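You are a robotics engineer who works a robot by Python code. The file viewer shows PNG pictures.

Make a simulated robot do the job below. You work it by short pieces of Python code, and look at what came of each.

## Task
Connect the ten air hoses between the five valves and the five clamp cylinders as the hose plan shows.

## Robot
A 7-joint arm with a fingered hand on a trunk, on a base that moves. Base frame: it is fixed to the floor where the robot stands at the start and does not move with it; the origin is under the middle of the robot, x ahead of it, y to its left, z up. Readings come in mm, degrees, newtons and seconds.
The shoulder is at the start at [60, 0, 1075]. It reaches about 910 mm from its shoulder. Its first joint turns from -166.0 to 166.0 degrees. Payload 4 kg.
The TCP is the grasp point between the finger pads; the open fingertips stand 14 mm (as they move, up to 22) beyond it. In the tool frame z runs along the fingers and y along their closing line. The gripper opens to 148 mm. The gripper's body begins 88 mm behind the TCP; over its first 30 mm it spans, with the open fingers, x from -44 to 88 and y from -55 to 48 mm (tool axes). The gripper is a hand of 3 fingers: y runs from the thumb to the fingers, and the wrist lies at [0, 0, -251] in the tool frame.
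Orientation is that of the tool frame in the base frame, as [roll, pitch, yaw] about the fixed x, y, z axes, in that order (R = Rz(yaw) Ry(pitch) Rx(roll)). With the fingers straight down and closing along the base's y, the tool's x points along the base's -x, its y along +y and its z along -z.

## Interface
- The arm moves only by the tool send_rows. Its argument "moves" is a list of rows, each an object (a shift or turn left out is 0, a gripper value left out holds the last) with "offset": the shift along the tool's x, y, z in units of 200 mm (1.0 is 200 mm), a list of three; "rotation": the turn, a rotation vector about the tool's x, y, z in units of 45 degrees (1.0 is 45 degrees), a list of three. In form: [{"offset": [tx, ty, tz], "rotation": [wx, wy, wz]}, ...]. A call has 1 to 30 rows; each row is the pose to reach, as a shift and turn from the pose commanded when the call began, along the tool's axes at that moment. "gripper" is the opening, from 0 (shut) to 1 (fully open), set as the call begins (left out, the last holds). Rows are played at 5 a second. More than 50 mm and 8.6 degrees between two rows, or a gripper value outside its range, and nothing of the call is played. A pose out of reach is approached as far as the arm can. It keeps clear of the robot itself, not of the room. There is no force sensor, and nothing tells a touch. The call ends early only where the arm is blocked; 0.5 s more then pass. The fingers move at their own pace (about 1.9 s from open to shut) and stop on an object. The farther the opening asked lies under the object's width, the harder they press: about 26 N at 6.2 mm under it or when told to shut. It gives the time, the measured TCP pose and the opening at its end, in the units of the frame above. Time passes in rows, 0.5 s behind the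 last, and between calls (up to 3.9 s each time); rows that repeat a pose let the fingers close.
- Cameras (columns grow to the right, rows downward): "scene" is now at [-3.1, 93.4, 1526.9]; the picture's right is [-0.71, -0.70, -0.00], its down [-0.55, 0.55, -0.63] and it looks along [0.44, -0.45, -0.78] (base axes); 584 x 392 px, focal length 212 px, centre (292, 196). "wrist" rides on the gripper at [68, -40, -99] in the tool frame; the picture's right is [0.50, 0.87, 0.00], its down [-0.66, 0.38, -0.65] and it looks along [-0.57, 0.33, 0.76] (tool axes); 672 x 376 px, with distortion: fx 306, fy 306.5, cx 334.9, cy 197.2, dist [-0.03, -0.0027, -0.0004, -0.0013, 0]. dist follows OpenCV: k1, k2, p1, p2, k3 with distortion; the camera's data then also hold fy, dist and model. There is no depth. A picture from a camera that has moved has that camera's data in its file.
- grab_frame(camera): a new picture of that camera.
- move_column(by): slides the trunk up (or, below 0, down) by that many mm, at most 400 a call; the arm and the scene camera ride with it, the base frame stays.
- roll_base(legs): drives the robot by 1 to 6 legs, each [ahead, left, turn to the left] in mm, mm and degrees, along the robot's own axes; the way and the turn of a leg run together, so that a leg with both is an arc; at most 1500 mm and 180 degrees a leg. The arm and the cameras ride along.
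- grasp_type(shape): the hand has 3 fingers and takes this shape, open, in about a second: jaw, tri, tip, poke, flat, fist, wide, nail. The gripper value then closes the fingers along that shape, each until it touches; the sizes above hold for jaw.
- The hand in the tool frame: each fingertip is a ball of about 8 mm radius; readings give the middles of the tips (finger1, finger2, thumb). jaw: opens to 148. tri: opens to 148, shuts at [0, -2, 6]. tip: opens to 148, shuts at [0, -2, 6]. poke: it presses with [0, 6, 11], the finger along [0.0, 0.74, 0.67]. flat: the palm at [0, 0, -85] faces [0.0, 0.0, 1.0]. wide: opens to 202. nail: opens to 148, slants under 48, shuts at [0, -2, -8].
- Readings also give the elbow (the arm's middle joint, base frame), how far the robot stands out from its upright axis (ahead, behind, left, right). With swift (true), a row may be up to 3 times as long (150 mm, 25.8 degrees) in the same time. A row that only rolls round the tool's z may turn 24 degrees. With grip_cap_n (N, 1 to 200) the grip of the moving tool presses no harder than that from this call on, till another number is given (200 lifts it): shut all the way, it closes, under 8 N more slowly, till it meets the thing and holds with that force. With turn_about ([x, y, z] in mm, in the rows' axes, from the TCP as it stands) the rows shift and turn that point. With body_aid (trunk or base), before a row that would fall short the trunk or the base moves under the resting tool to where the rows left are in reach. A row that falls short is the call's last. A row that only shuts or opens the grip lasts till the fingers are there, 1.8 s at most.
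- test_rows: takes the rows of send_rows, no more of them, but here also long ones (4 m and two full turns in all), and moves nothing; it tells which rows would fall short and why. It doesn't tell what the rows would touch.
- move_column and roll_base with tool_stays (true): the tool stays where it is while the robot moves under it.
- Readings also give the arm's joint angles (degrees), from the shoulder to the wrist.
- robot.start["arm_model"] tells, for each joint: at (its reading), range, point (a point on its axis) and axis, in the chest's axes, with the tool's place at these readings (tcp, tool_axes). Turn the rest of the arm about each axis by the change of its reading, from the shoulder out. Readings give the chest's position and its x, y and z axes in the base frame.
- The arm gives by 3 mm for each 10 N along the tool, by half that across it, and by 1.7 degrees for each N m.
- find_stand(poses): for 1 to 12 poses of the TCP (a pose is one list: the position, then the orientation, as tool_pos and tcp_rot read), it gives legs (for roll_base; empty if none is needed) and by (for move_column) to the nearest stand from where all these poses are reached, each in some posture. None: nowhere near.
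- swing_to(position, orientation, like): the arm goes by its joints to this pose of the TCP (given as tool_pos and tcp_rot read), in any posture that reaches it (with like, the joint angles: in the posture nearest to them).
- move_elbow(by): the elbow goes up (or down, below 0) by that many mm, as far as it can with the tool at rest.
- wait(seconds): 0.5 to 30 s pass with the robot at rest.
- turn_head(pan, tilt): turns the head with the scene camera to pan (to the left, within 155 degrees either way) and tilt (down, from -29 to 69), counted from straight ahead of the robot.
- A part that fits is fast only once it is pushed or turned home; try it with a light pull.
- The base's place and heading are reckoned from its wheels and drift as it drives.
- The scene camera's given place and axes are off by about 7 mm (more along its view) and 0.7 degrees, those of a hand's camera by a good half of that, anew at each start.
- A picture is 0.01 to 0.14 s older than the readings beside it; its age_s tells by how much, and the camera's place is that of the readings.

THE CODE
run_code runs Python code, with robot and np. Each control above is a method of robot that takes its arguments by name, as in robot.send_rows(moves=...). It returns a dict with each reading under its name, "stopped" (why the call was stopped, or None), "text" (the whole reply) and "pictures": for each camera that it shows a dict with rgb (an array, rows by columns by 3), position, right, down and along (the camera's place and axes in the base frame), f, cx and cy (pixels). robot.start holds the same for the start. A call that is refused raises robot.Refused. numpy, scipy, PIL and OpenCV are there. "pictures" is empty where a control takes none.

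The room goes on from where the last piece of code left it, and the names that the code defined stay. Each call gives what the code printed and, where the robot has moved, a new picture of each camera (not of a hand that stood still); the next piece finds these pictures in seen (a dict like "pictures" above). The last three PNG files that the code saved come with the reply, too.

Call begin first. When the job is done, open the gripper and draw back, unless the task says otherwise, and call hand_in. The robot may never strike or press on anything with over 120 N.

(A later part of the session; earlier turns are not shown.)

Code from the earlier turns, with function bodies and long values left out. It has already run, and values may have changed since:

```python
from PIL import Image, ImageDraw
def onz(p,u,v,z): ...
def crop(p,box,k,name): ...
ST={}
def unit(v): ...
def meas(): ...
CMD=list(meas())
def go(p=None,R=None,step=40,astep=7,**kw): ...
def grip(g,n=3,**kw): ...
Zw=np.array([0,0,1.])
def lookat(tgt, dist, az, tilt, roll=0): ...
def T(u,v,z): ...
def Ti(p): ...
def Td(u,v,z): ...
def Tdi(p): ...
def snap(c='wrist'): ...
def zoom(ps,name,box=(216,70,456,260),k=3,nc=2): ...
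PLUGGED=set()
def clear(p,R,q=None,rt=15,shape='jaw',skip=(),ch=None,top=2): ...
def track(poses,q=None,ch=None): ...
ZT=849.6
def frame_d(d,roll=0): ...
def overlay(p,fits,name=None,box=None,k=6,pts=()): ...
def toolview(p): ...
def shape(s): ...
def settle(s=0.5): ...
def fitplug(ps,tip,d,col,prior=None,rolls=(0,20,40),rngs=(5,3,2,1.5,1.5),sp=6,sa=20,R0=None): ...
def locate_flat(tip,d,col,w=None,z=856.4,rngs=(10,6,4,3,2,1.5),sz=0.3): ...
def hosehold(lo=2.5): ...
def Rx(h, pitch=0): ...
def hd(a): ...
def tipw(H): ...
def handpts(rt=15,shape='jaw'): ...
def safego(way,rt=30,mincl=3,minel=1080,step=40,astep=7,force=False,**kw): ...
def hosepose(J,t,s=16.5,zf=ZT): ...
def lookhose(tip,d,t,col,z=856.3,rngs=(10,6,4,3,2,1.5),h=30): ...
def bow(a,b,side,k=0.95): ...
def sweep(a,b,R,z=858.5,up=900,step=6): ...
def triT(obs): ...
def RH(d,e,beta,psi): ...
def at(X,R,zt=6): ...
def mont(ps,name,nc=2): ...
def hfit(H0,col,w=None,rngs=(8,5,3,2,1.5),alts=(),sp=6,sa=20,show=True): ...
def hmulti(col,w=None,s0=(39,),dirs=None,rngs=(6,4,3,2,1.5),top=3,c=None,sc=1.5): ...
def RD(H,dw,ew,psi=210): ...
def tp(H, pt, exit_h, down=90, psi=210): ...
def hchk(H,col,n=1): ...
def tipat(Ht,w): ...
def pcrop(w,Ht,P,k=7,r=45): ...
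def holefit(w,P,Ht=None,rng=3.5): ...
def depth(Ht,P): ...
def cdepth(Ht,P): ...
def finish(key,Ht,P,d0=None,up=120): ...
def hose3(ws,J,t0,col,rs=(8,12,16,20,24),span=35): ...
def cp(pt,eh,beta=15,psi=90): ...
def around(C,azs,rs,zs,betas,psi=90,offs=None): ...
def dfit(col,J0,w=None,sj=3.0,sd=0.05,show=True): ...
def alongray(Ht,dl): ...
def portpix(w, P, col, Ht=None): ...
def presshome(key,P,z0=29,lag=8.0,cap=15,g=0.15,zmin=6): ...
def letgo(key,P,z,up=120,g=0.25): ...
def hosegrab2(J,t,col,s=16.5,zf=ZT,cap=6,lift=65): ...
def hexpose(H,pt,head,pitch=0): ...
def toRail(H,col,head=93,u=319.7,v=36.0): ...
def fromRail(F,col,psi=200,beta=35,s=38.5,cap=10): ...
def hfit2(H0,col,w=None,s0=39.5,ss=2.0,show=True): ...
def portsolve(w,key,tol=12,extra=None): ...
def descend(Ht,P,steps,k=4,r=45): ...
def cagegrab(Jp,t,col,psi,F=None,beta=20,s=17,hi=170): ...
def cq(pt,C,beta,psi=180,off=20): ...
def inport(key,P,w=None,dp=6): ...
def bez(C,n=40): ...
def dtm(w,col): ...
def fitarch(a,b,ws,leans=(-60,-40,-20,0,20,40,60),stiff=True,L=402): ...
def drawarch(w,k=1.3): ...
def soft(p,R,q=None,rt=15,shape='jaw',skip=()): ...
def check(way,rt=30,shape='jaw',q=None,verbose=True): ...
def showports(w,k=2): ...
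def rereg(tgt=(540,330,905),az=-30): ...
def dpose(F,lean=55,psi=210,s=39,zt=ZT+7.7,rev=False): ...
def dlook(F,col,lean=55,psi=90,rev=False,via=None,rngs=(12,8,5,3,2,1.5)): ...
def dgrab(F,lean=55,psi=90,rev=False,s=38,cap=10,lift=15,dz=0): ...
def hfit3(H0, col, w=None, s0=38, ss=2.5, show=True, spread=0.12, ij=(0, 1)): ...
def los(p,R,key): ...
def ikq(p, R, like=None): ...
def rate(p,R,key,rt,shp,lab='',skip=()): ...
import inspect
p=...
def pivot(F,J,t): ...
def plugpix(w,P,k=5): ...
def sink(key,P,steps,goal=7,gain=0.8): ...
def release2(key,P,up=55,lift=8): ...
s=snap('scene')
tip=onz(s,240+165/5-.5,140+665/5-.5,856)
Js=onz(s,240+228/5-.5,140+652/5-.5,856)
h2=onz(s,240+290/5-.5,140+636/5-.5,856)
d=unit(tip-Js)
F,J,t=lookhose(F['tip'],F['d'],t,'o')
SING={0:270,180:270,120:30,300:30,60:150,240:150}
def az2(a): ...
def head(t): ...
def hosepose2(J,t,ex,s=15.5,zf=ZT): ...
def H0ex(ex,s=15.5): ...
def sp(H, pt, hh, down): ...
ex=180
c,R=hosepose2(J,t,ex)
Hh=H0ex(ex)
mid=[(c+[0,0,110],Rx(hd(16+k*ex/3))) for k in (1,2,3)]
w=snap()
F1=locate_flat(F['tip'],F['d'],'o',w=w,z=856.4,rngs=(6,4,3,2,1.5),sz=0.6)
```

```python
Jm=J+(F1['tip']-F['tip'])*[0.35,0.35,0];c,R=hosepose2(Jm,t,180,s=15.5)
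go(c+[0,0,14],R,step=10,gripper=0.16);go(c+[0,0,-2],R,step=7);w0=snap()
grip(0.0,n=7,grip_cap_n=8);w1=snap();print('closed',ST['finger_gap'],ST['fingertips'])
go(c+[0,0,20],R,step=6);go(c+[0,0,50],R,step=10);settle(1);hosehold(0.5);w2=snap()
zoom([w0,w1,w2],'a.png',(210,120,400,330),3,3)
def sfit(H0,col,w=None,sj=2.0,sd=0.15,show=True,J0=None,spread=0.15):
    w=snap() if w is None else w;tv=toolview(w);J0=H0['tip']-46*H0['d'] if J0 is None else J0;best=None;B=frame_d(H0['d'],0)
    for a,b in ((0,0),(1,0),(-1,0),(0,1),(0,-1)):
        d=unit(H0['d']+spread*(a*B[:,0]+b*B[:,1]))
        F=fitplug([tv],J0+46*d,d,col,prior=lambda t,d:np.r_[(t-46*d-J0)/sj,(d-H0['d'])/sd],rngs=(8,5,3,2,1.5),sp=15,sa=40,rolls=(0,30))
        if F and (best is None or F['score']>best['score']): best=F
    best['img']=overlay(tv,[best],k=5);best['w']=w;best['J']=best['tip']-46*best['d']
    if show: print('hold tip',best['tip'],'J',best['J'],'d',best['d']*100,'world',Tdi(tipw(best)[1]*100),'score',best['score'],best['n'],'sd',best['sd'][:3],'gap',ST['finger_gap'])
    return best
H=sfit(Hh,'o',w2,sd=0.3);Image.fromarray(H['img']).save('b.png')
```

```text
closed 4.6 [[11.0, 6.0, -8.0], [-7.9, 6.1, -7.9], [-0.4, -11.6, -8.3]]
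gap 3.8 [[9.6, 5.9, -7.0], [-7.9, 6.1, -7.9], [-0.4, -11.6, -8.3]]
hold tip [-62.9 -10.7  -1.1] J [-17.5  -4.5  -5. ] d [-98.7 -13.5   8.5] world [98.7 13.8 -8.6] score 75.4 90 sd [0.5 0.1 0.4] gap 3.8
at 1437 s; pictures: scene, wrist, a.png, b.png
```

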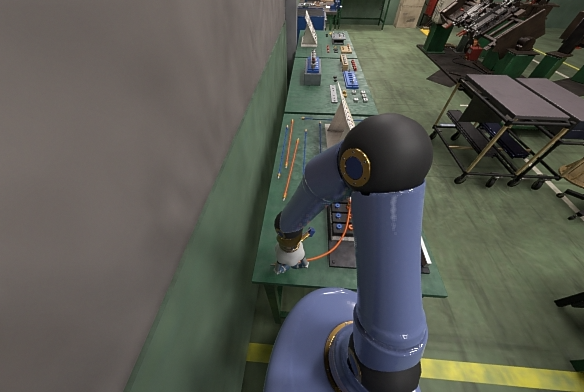

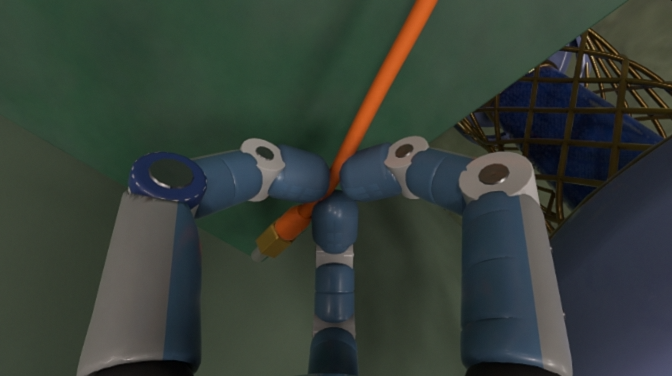

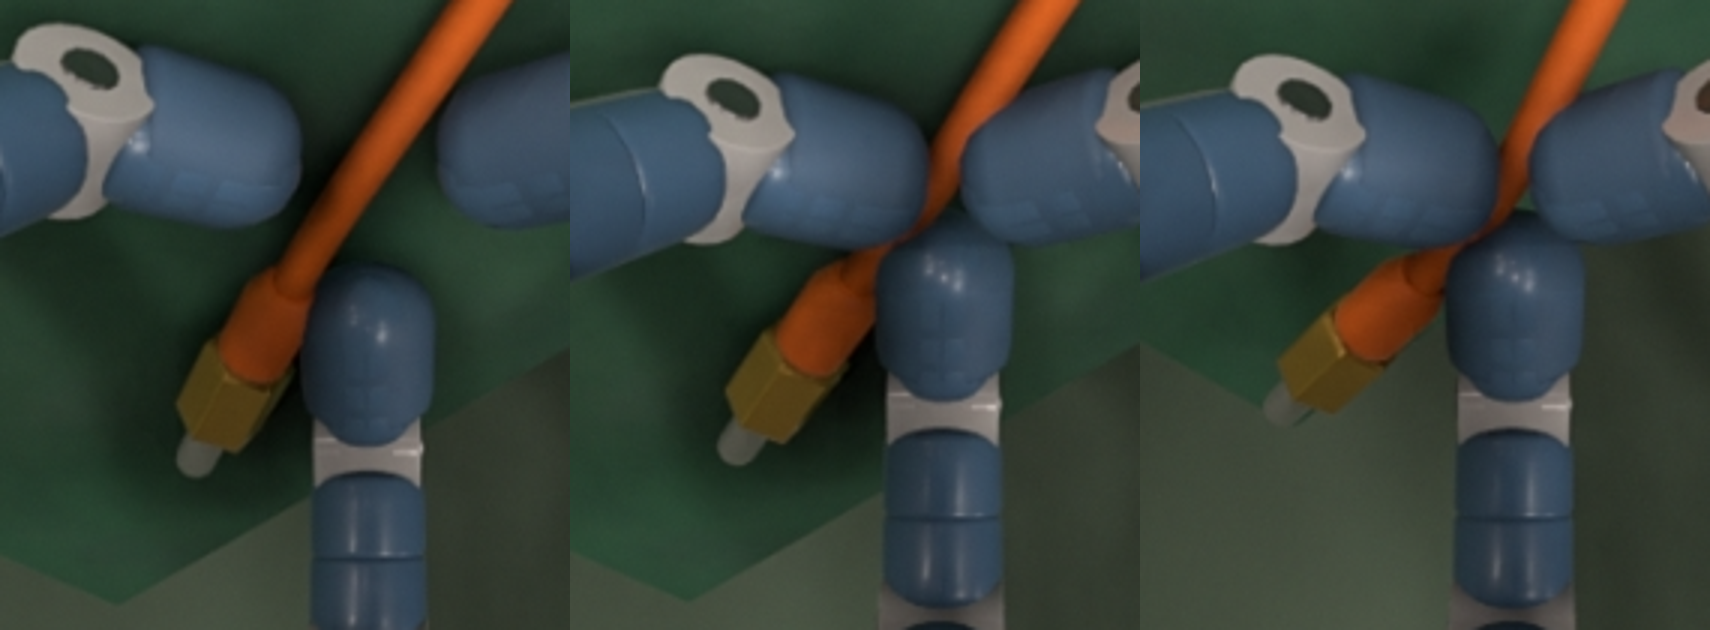

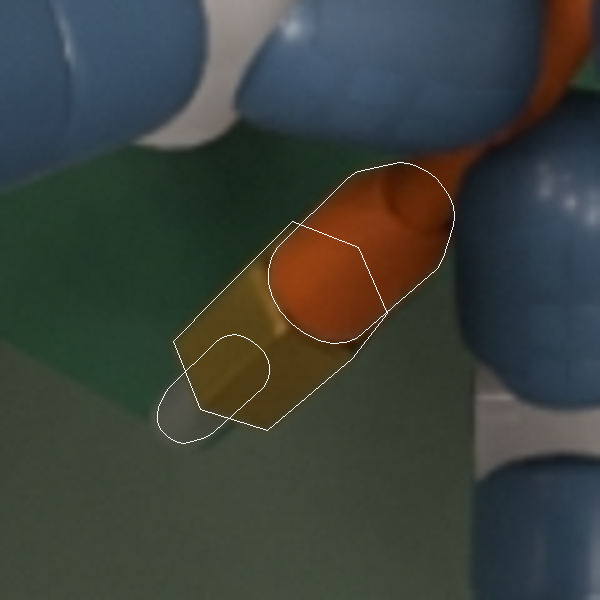

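```python
grip(0,n=2,grip_cap_n=15)
safego([sp(H,(830,512,950),10,12),sp(H,(760,500,975),8,28),sp(H,(650,490,975),3,55)],12,step=12,astep=4);settle(1)
H=sfit(H,'o');s=snap('scene');print(ST['joint angles']);Image.fromarray(H['img']).save('b.png');crop(s,(240,140,440,300),5,'a.png')
```

```text
err 0 marg 9(q4) q [-23, 18, 14, 136, -47, 70, -119] clear (68.1, 'table', 12) at 0/13 soft - elb 1451
hold tip [-63.1 -12.    1.1] J [-18.   -3.7  -2.9] d [-98.  -17.9   8.8] world [ 57.2  -1.3 -82. ] score 66.6 81 sd [0.6 0.1 0.5] gap 3.7
[-22.2, 17.5, 15.2, 136.3, -46.9, 70.5, -118.7]
at 1444 s; pictures: scene, wrist, b.png, a.png
```

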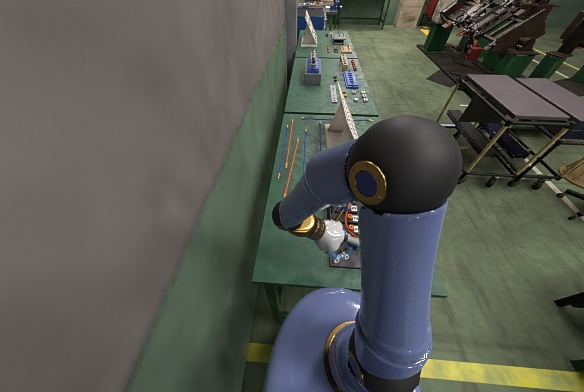

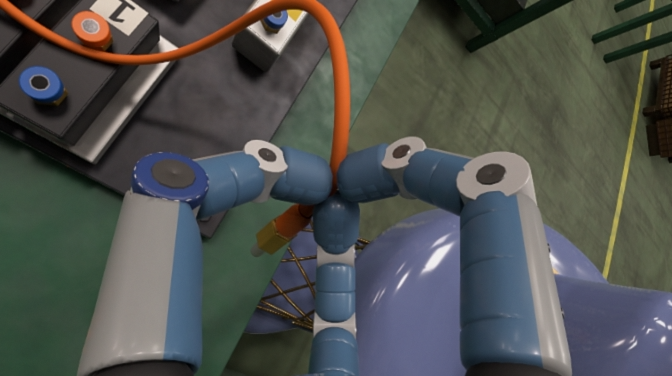

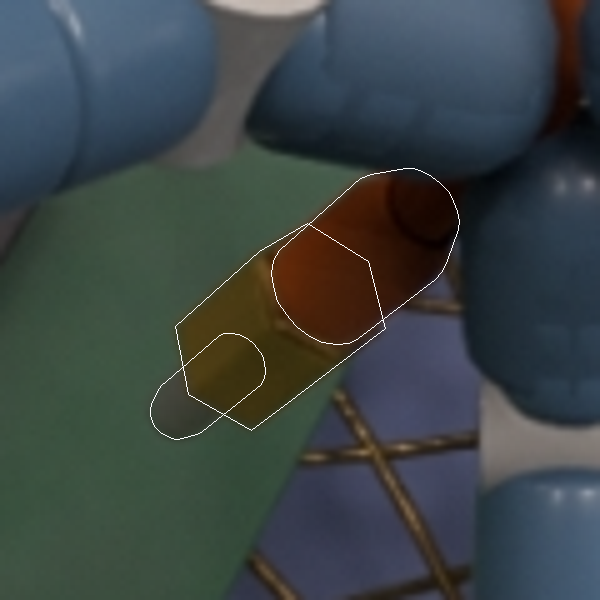

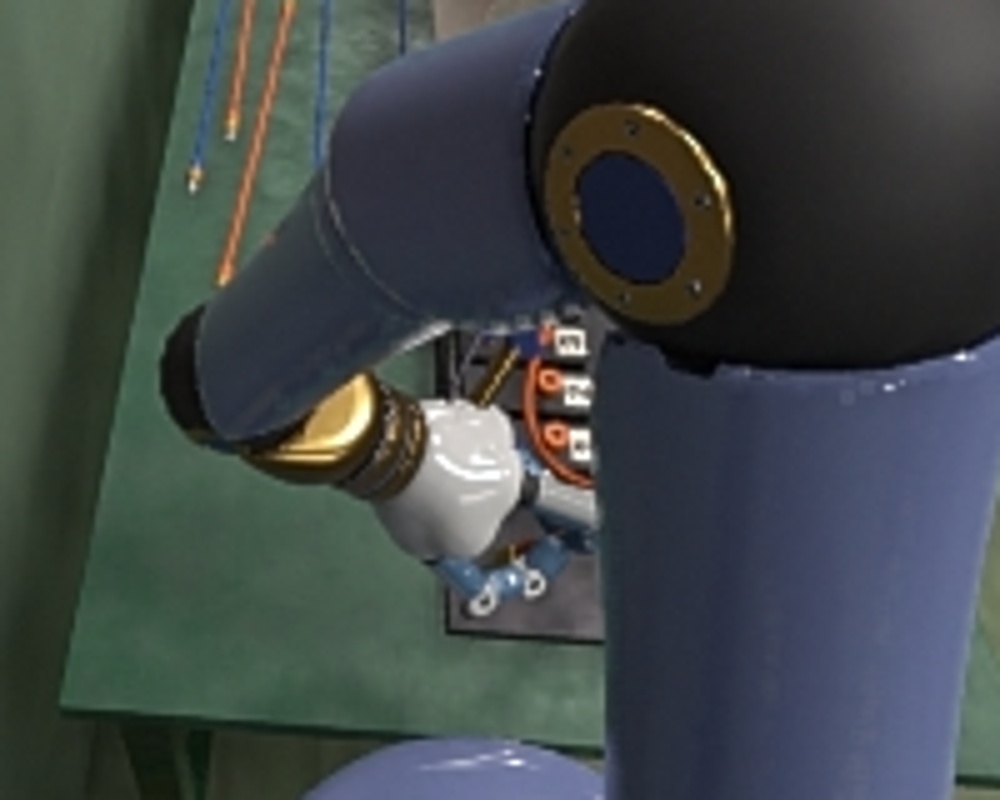

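```python
safego([sp(H,(580,485,995),2,72),sp(H,(500,460,985),0,85),sp(H,(420,425,955),0,90)],12,step=12,astep=4);settle(1)
H=sfit(H,'o');s=snap('scene');print(ST['joint angles']);Image.fromarray(H['img']).save('b.png');crop(s,(260,140,460,300),5,'a.png');P=portsolve(H['w'],'Ao')
```

```text
err 0 marg 10(q4) q [-13, 45, -5, 130, -80, 82, -106] clear (63.7, 'Ab', 19) at 10/11 soft - elb 1360
hold tip [-62.5 -14.3  -4.9] J [-17.7  -4.1  -4.2] d [-97.5 -22.3  -1.7] world [ 10.7  -5.  -99.3] score 70.3 89 sd [0.5 0.1 0.4] gap 3.4
[-15.2, 44.9, -7.2, 130.2, -79.1, 80.8, -106.1]
solve n 2 True d [-2.8 -0.1  0.2] rot [ 0.  -0.   0.1] rms 0.0
at 1449 s; pictures: scene, wrist, b.png, a.png
```

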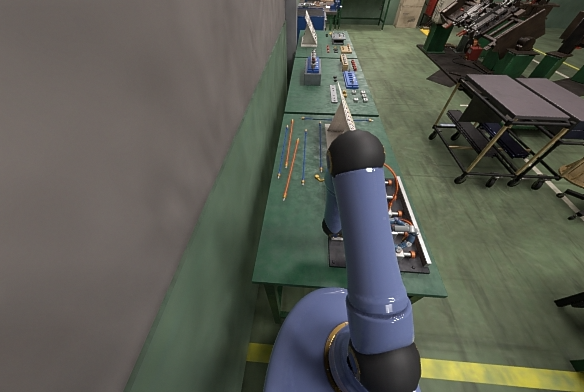

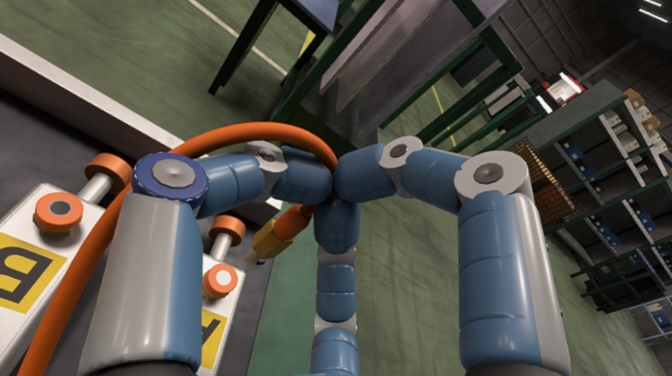

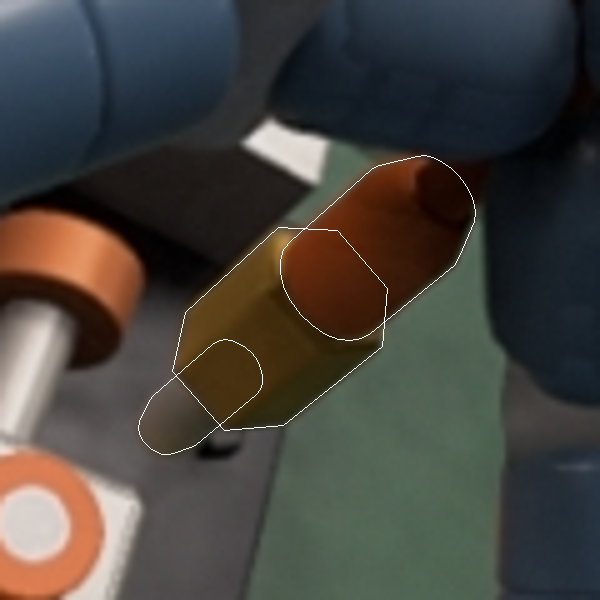

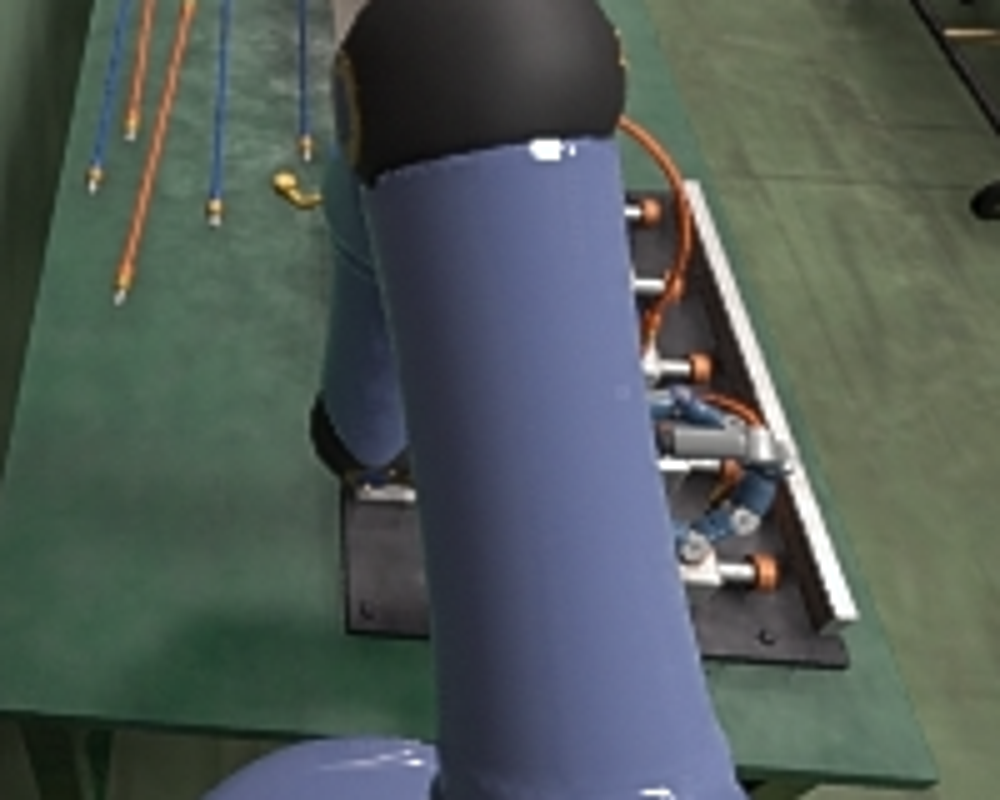

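```python
Pt=Ti(P)
safego([sp(H,(Pt[0],Pt[1],940),0,90)],12,step=8,astep=3);settle(1)
H=sfit(H,'o');P=portsolve(H['w'],'Ao');Pt=Ti(P)
safego([sp(H,(Pt[0],Pt[1],926),0,90)],12,step=5,astep=2);settle(1)
H=sfit(H,'o');P=portsolve(H['w'],'Ao');print('tip-P',Tdi(tipw(H)[0]-P))
Image.fromarray(overlay(H['w'],[H],k=7,pts=[P]) if False else overlay(toolview(H['w']),[H],k=6)).save('b.png')
Image.fromarray(overlay(H['w'],[],box=(190,180,330,310),k=6,pts=[P,tipw(H)[0]])).save('a.png')
```

```text
err 0 marg 19(q4) q [-16, 53, -8, 127, -79, 85, -105] clear (47.2, 'Ab', 21) at 1/2 soft - elb 1322
hold tip [-61.7 -14.6  -5.7] J [-16.8  -4.5  -5.2] d [-97.6 -21.8  -1. ] world [  -0.8    0.2 -100. ] score 70.2 84 sd [0.4 0.1 0.3] gap 3.4
solve n 2 True d [-4.   0.4  0.4] rot [ 0. -0.  0.] rms 0.0
err 0 marg 21(q4) q [-16, 55, -8, 126, -79, 84, -103] clear (35.2, 'Ab', 21) at 0/1 soft - elb 1309
hold tip [-62.7 -14.8  -5.6] J [-18.   -3.8  -3.4] d [-97.  -23.9  -4.7] world [  3.8  -2.6 -99.9] score 69.8 85 sd [0.4 0.1 0.4] gap 3.4
solve n 2 True d [-1.4  0.8  0.8] rot [ 0.  -0.   0.1] rms 0.1
tip-P [-1.7 -0.6 11.4]
at 1455 s; pictures: scene, wrist, b.png, a.png
```

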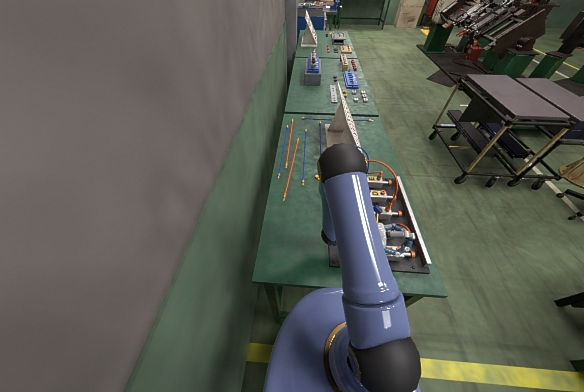

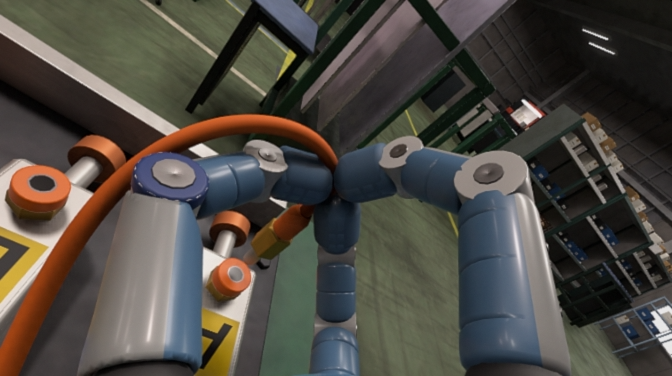

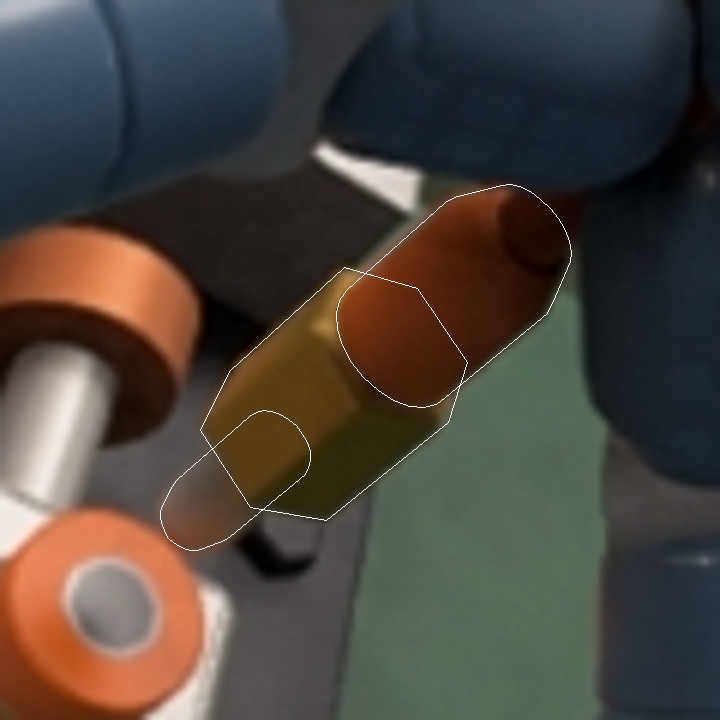

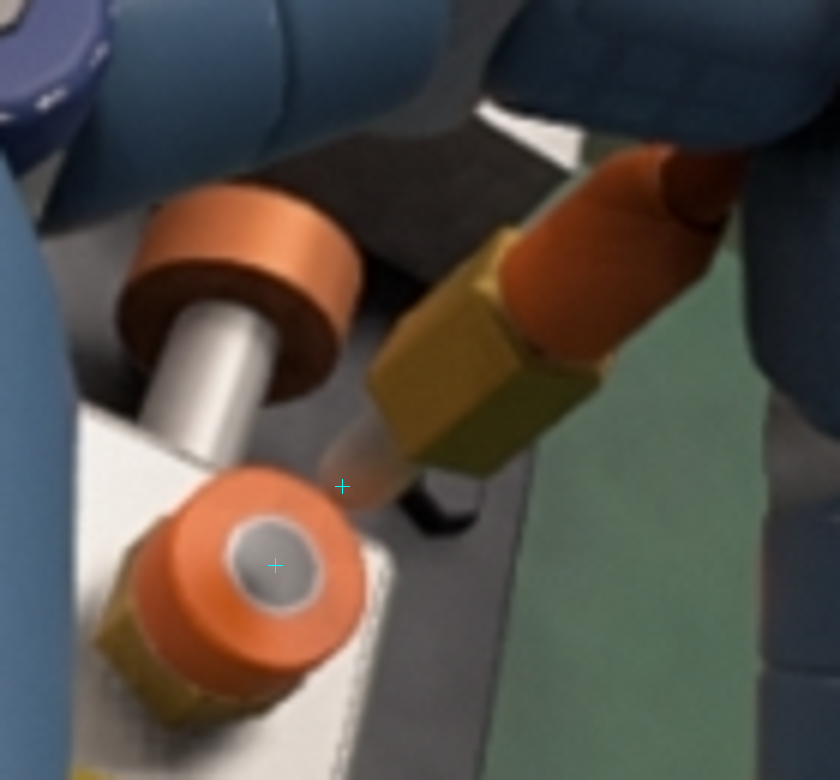

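```python
Ht=dict(tip=H['tip'],d=unit([-97.4,-22.9,-2.8]))
e=P-tipw(H)[0];go(CMD[0]+[e[0],e[1],e[2]+4],step=2);settle(1)
H=sfit(H,'o');P=portsolve(H['w'],'Ao');e=P-tipat(Ht,H['w'])[0];print('P-tip',Tdi(e))
go(CMD[0]+[e[0],e[1],0],step=2);settle(1)
descend(Ht,P,[2.5,2,2,2],k=5,r=36)
```

```text
hold tip [-63.2 -14.6  -4.8] J [-18.6  -3.7  -3. ] d [-97.1 -23.7  -3.9] world [  2.8  -2.4 -99.9] score 71.4 87 sd [0.5 0.1 0.4] gap 3.4
solve n 1 False d [-4.   0.6  0.2] rot [-0.  0. -0.] rms 0.0
P-tip [-0.3  0.2 -3.2]
cmd -0.3 meas -1.0 lag [-0.3  0.8  0.7] gap 3.4
cmd 1.7 meas 1.1 lag [0.3 0.5 0.6] gap 3.4
cmd 3.7 meas 3.9 lag [-0.8  0.8 -0.2] gap 3.4
cmd 5.7 meas 5.1 lag [-0.1  0.9  0.6] gap 3.7
at 1461 s; pictures: scene, wrist, a.png
```

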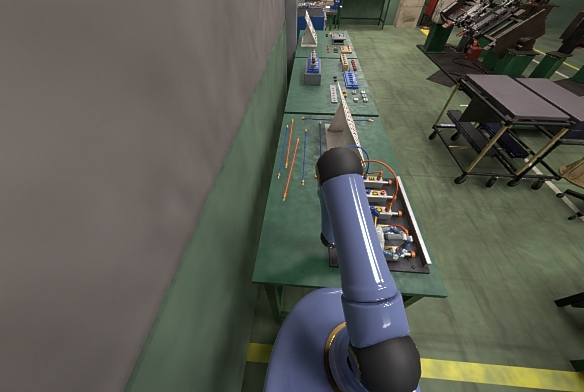

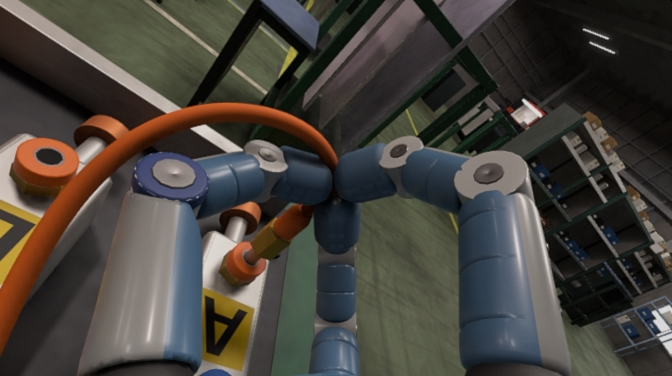

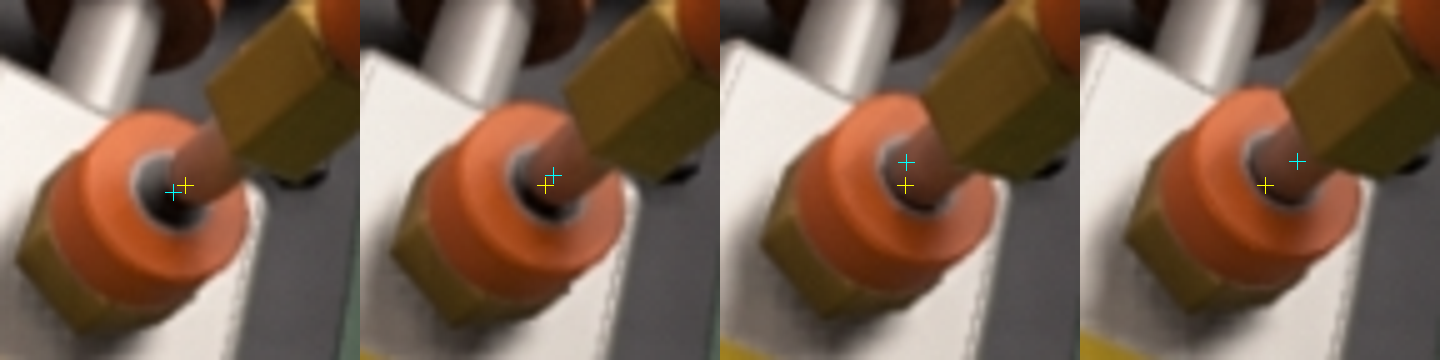

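```python
def pushon(key,Ht,P,steps,k=4,r=50,goal=13):
    ims=[]
    for dz in steps:
        go(CMD[0]-[0,0,dz],step=1.5);w=snap();print('cmd %.1f meas %.1f'%(cdepth(Ht,P),depth(Ht,P)),'lag',Tdi(meas()[0]-CMD[0]),'gap',ST['finger_gap'],end='  ')
        F=inport(key,P,w,dp=max(4,min(13,depth(Ht,P)-2)))
        ims.append(pcrop(w,dict(tip=Ht['tip']-20*Ht['d'],d=Ht['d']),P,k,r))
        if ST['finger_gap']<1.5 or np.linalg.norm(F['d'][:2])>0.2: break
    mont(ims,'a.png',min(4,len(ims)));return F
grip(0,n=2,grip_cap_n=20)
F=pushon('Ao',Ht,P,[2,2,2,2])
```

```text
cmd 7.7 meas 5.7 lag [0.4 1.6 2. ] gap 2.5  depth 6.0 lean(top) [-4.4  2.7] score 71.7 90
cmd 9.7 meas 8.4 lag [-0.3  2.2  1.3] gap 2.5  depth 7.8 lean(top) [-3.1  2.1] score 76.1 89
cmd 11.7 meas 8.3 lag [0.2 2.4 3.4] gap 2.5  depth 8.6 lean(top) [-3.5  2.4] score 73.7 89
cmd 13.7 meas 11.5 lag [0.  2.6 2.2] gap 2.3  depth 9.3 lean(top) [-2.2  1.9] score 73.6 91
at 1464 s; pictures: scene, wrist, a.png
```

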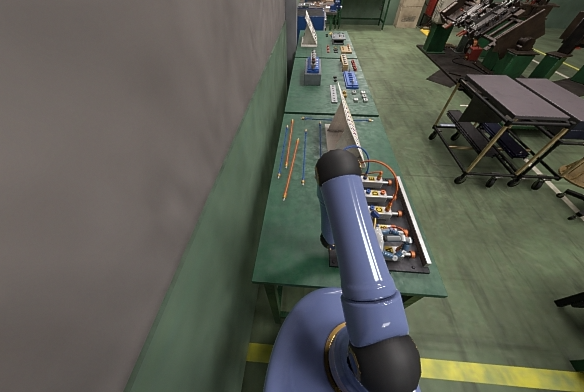

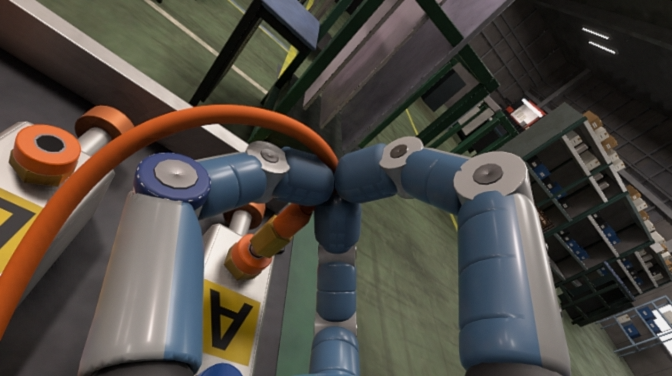

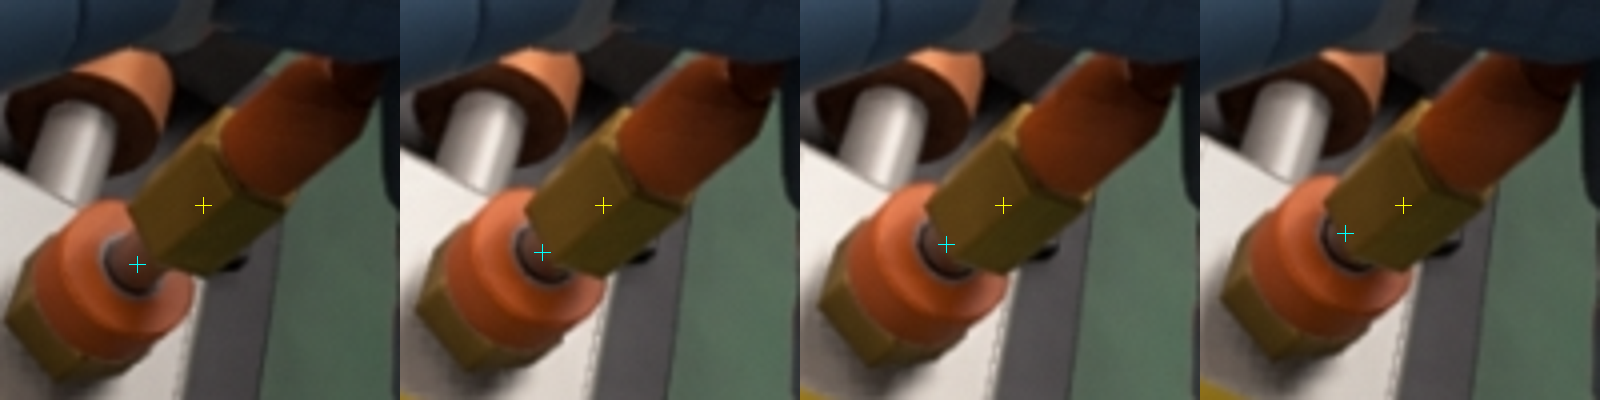

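```python
go(CMD[0]+Td(1.0,-0.8,0),step=1)
F=pushon('Ao',Ht,P,[2,2,2,2])
```

```text
cmd 15.7 meas 13.5 lag [-0.8  1.6  2.2] gap 1.7  depth 9.2 lean(top) [-0.8 -0.1] score 65.7 84
cmd 17.7 meas 16.2 lag [-0.4  2.8  1.5] gap 1.7  depth 14.1 lean(top) [-1.1 -0.3] score 60.5 79
cmd 19.7 meas 16.2 lag [-0.5  1.6  3.5] gap 1.6  depth 13.5 lean(top) [ 0.1 -0.9] score 55.4 74
cmd 21.7 meas 17.7 lag [-1.   1.4  4. ] gap 1.2  depth 15.8 lean(top) [-2.1  0.4] score 49.7 67
at 1468 s; pictures: scene, wrist, a.png
```

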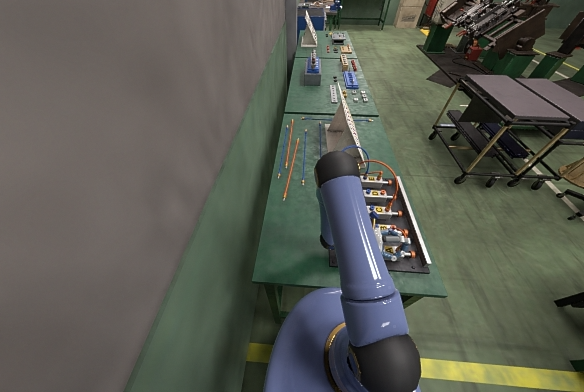

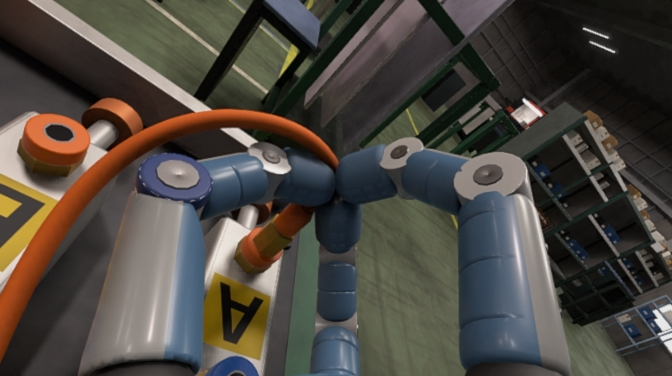

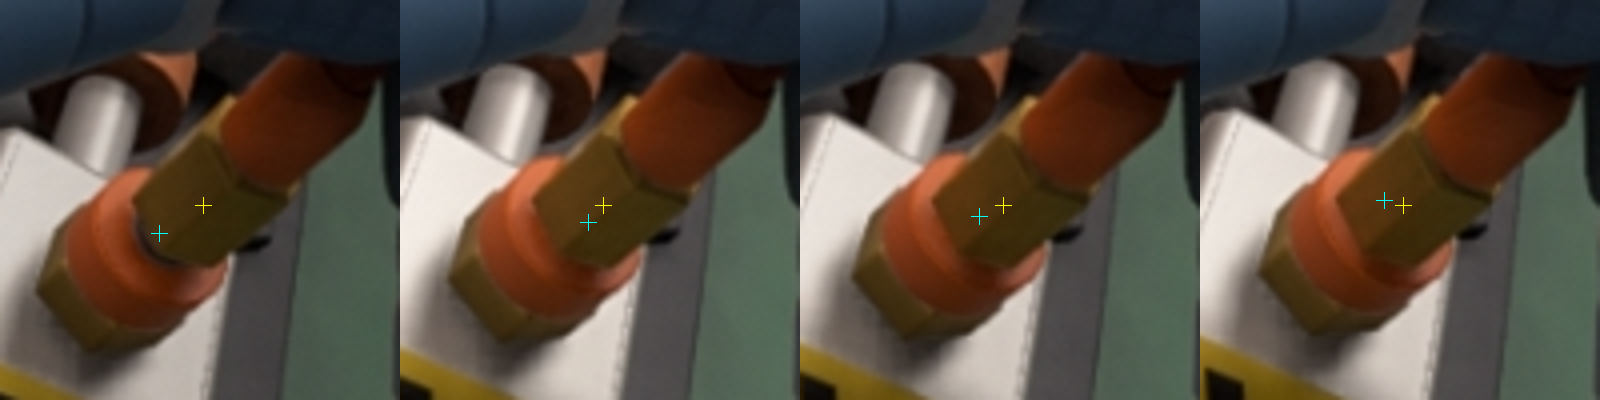

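```python
def finish2(key,Ht,P,d0=15,back=45):
    ims=[]
    for dd in (d0,d0-5,d0):
        go(CMD[0]-[0,0,dd-cdepth(Ht,P)],step=2);w=snap();print('pull cmd %.1f meas %.1f'%(cdepth(Ht,P),depth(Ht,P)),'gap',ST['finger_gap'],end=' ');F=inport(key,P,w,dp=12);ims.append(pcrop(w,dict(tip=Ht['tip']-20*Ht['d'],d=Ht['d']),P,4,50))
    grip(0.2,n=4);z=CMD[1][:,2];go(CMD[0]-15*z+[0,0,3],step=5);settle();w=snap();F=inport(key,P,w,dp=12);ims.append(F['img'])
    go(CMD[0]-(back-15)*z+[0,0,10],step=10);settle();mont(ims,'a.png',4);PLUGGED.add(key);return F
F=finish2('Ao',Ht,P)
```

```text
pull cmd 15.0 meas 14.8 gap 1.6 depth 15.5 lean(top) [-0.7  0.1] score 56.6 75
pull cmd 10.0 meas 11.4 gap 0.8 depth 13.6 lean(top) [-3.1  0.9] score 71.1 90
pull cmd 15.0 meas 14.5 gap 0.7 depth 12.8 lean(top) [-3.5  0.9] score 63.4 84
depth 14.1 lean(top) [-3.4 -1.5] score 59.2 73
at 1477 s; pictures: scene, wrist, a.png
```

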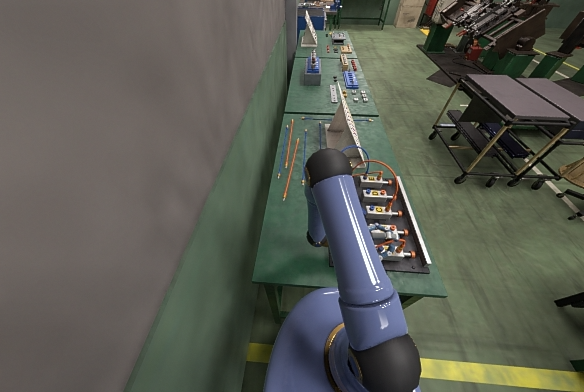

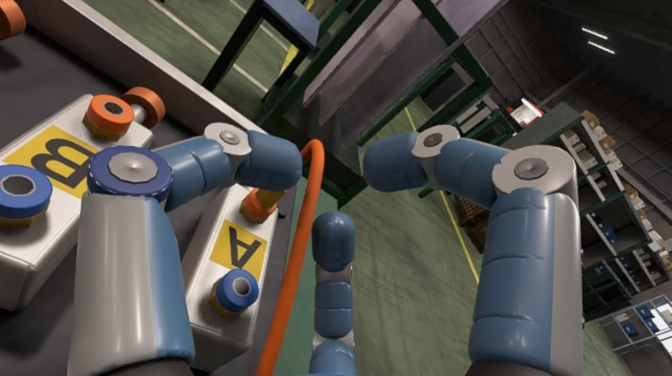

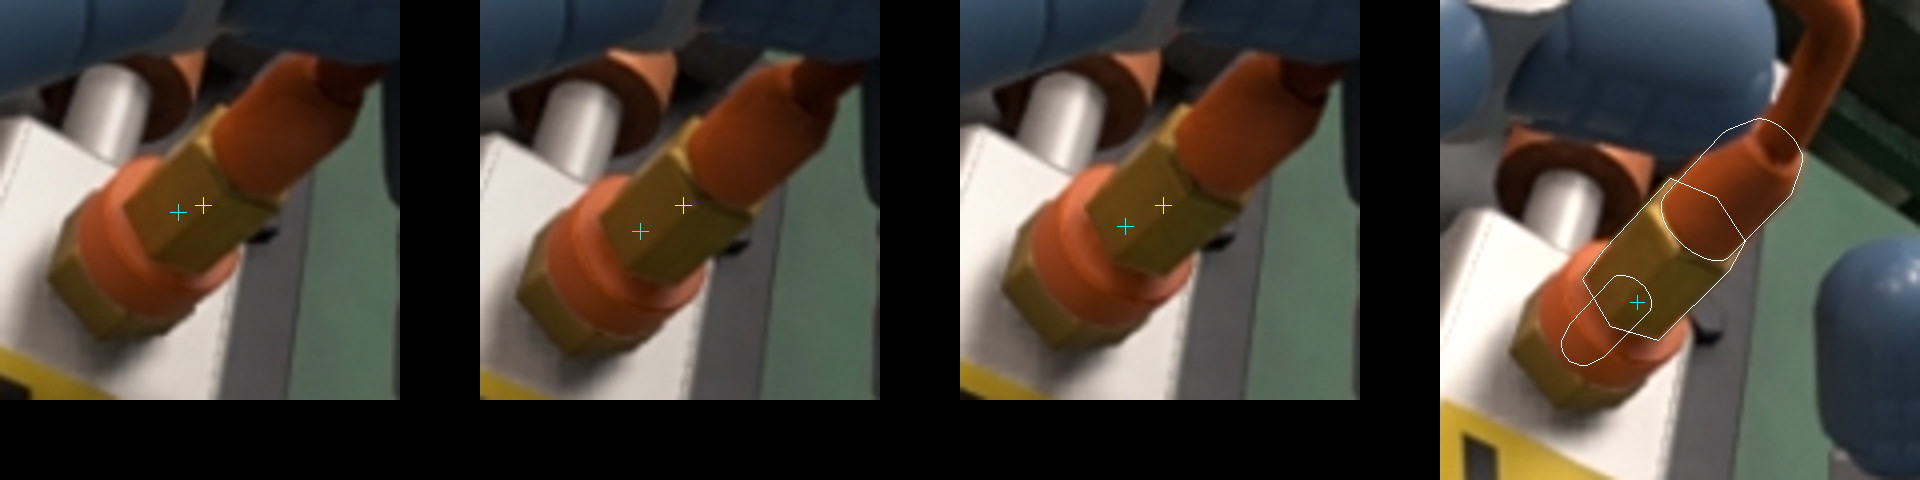

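```python
safego([(CMD[0]+Td(20,20,60),CMD[1])],24,step=8);settle();w1=snap()
safego([(CMD[0]+Td(60,20,60),CMD[1])],24,step=12);settle();w2=snap();print(ST['joint angles'])
mont([w1['rgb'],w2['rgb']],'a.png',2)
```

```text
err 0 marg 17(q4) q [-23, 46, -3, 130, -69, 90, -107] clear (45.3, 'Ab', 18) at 0/3 soft - elb 1318
err 0 marg 15(q4) q [-29, 35, 2, 132, -60, 98, -113] clear (106.1, 'Ab', 17) at 0/4 soft - elb 1368
[-29.0, 34.9, 2.3, 132.0, -60.0, 98.4, -113.0]
at 1482 s; pictures: scene, wrist, a.png
```

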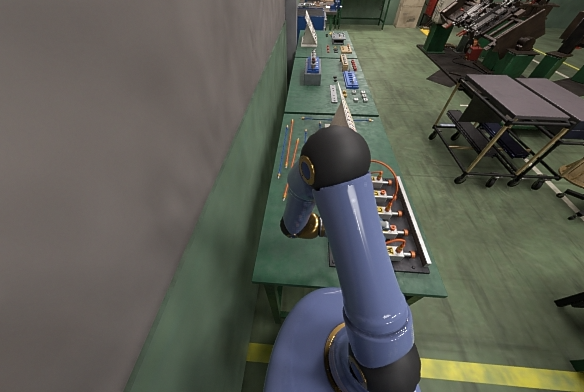

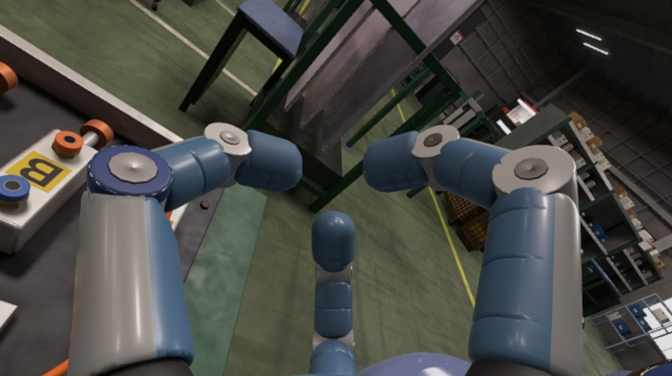

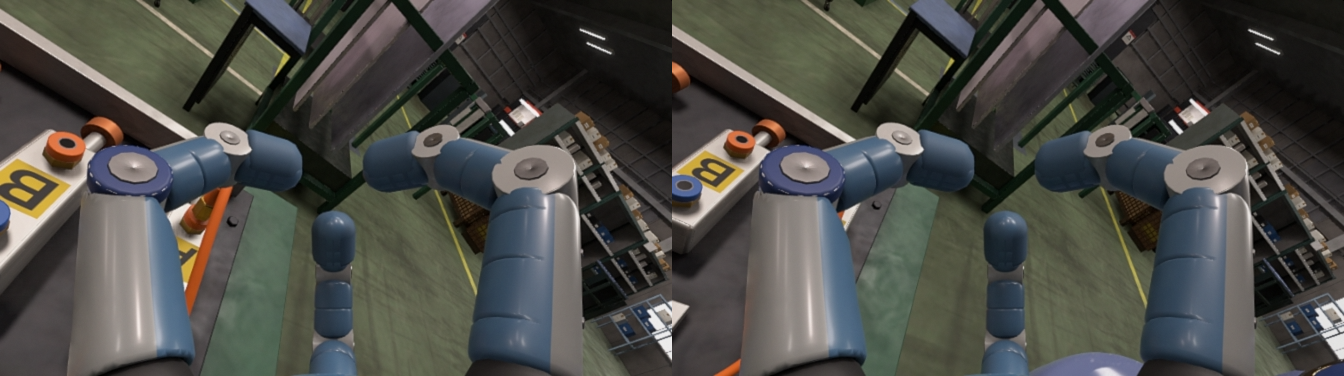

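```python
R1=Rx(hd(180),-45)
safego([(T(680,450,1090),R1),(T(800,420,1060),Rx(hd(180))),(T(800,420,1060),Rx(hd(110))),(T(800,400,1060),Rx(hd(40)))],24,step=35,astep=8)
shape('jaw');grip(1.0,n=3)
p,R=lookat(T(540,330,920),330,190,45);safego([(p,R)],82);settle();wA=snap();sA=snap('scene')
Image.fromarray(wA['rgb']).resize((1344,752),Image.LANCZOS).save('b.png');crop(sA,(280,140,460,300),5,'a.png');print(ST['joint angles'])
```

```text
err 0 marg 17(q4) q [-29, 13, -1, 112, 0, 55, -13] clear (69.5, 'wall', 39) at 9/50 soft - elb 1412
err 0 marg 8(q6) q [-36, 48, 6, 102, -63, 104, -84] clear (-12.5, 'wall', 39) at 21/28 soft - elb 1344
Traceback (most recent call last):
  File "code216", line 4, in <module>
    p,R=lookat(T(540,330,920),330,190,45);safego([(p,R)],82);settle();wA=snap();sA=snap('scene')
                                          ~~~~~~^^^^^^^^^^^^
  File "code80", line 12, in safego
    if not force and (e[0]>2 or e[2]<mincl or e[3]<minel): raise RuntimeError('unsafe path')
                                                           ^^^^^^^^^^^^^^^^^^^^^^^^^^^^^^^^^
RuntimeError: unsafe path
at 1490 s; pictures: scene, wrist
```

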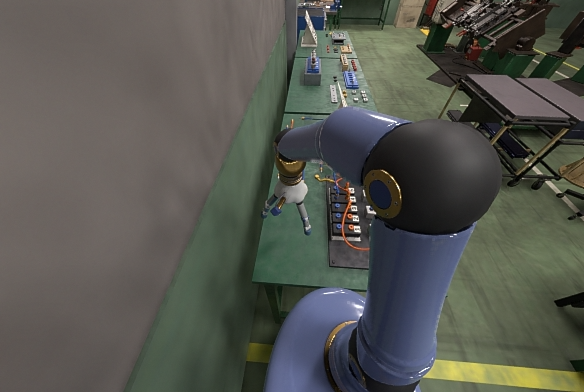

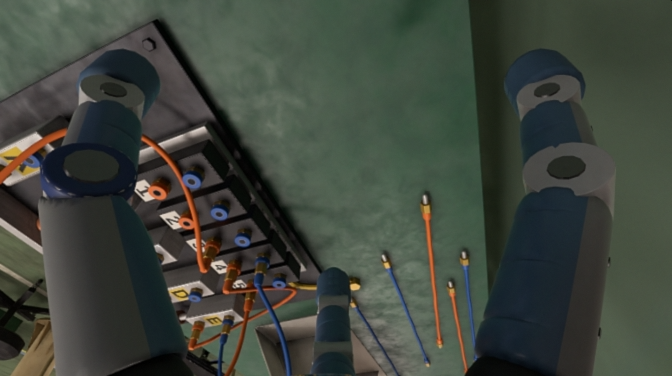

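```python
ws=[]
for tg,dist,az,tilt in (((520,330,920),300,270,-15),((520,330,920),300,215,5)):
    p,R=lookat(T(*tg),dist,az,tilt);print(Ti(p));e=check([(p,R)],82)
    if e[0]<2 and e[2]>10 and e[5]>10: safego([(p,R)],82);settle();ws.append(snap())
mont([np.array(Image.fromarray(w['rgb']).resize((1008,564),Image.LANCZOS)) for w in ws],'a.png',1)
```

```text
[ 520.9  279.4 1083.3]
err 0 marg 26(q4) q [-12, 11, -29, 117, 24, 30, 86] clear (93.7, 'wall', 0) at 0/33 soft (17, 'Co5o', 0) elb 1469
err 0 marg 26(q4) q [-12, 11, -29, 117, 24, 30, 86] clear (93.7, 'wall', 0) at 0/33 soft (17, 'Co5o', 0) elb 1469
[ 527.3  334.  1090.7]
err 0 marg 1(q7) q [-83, 41, -91, 131, 8, 21, 171] clear (83.7, 'wall', 47) at 11/12 soft (27, 'Co5o', 0) elb 1404
err 0 marg 1(q7) q [-83, 41, -91, 131, 8, 21, 171] clear (83.7, 'wall', 47) at 11/12 soft (27, 'Co5o', 0) elb 1404
at 1498 s; pictures: scene, wrist, a.png
```

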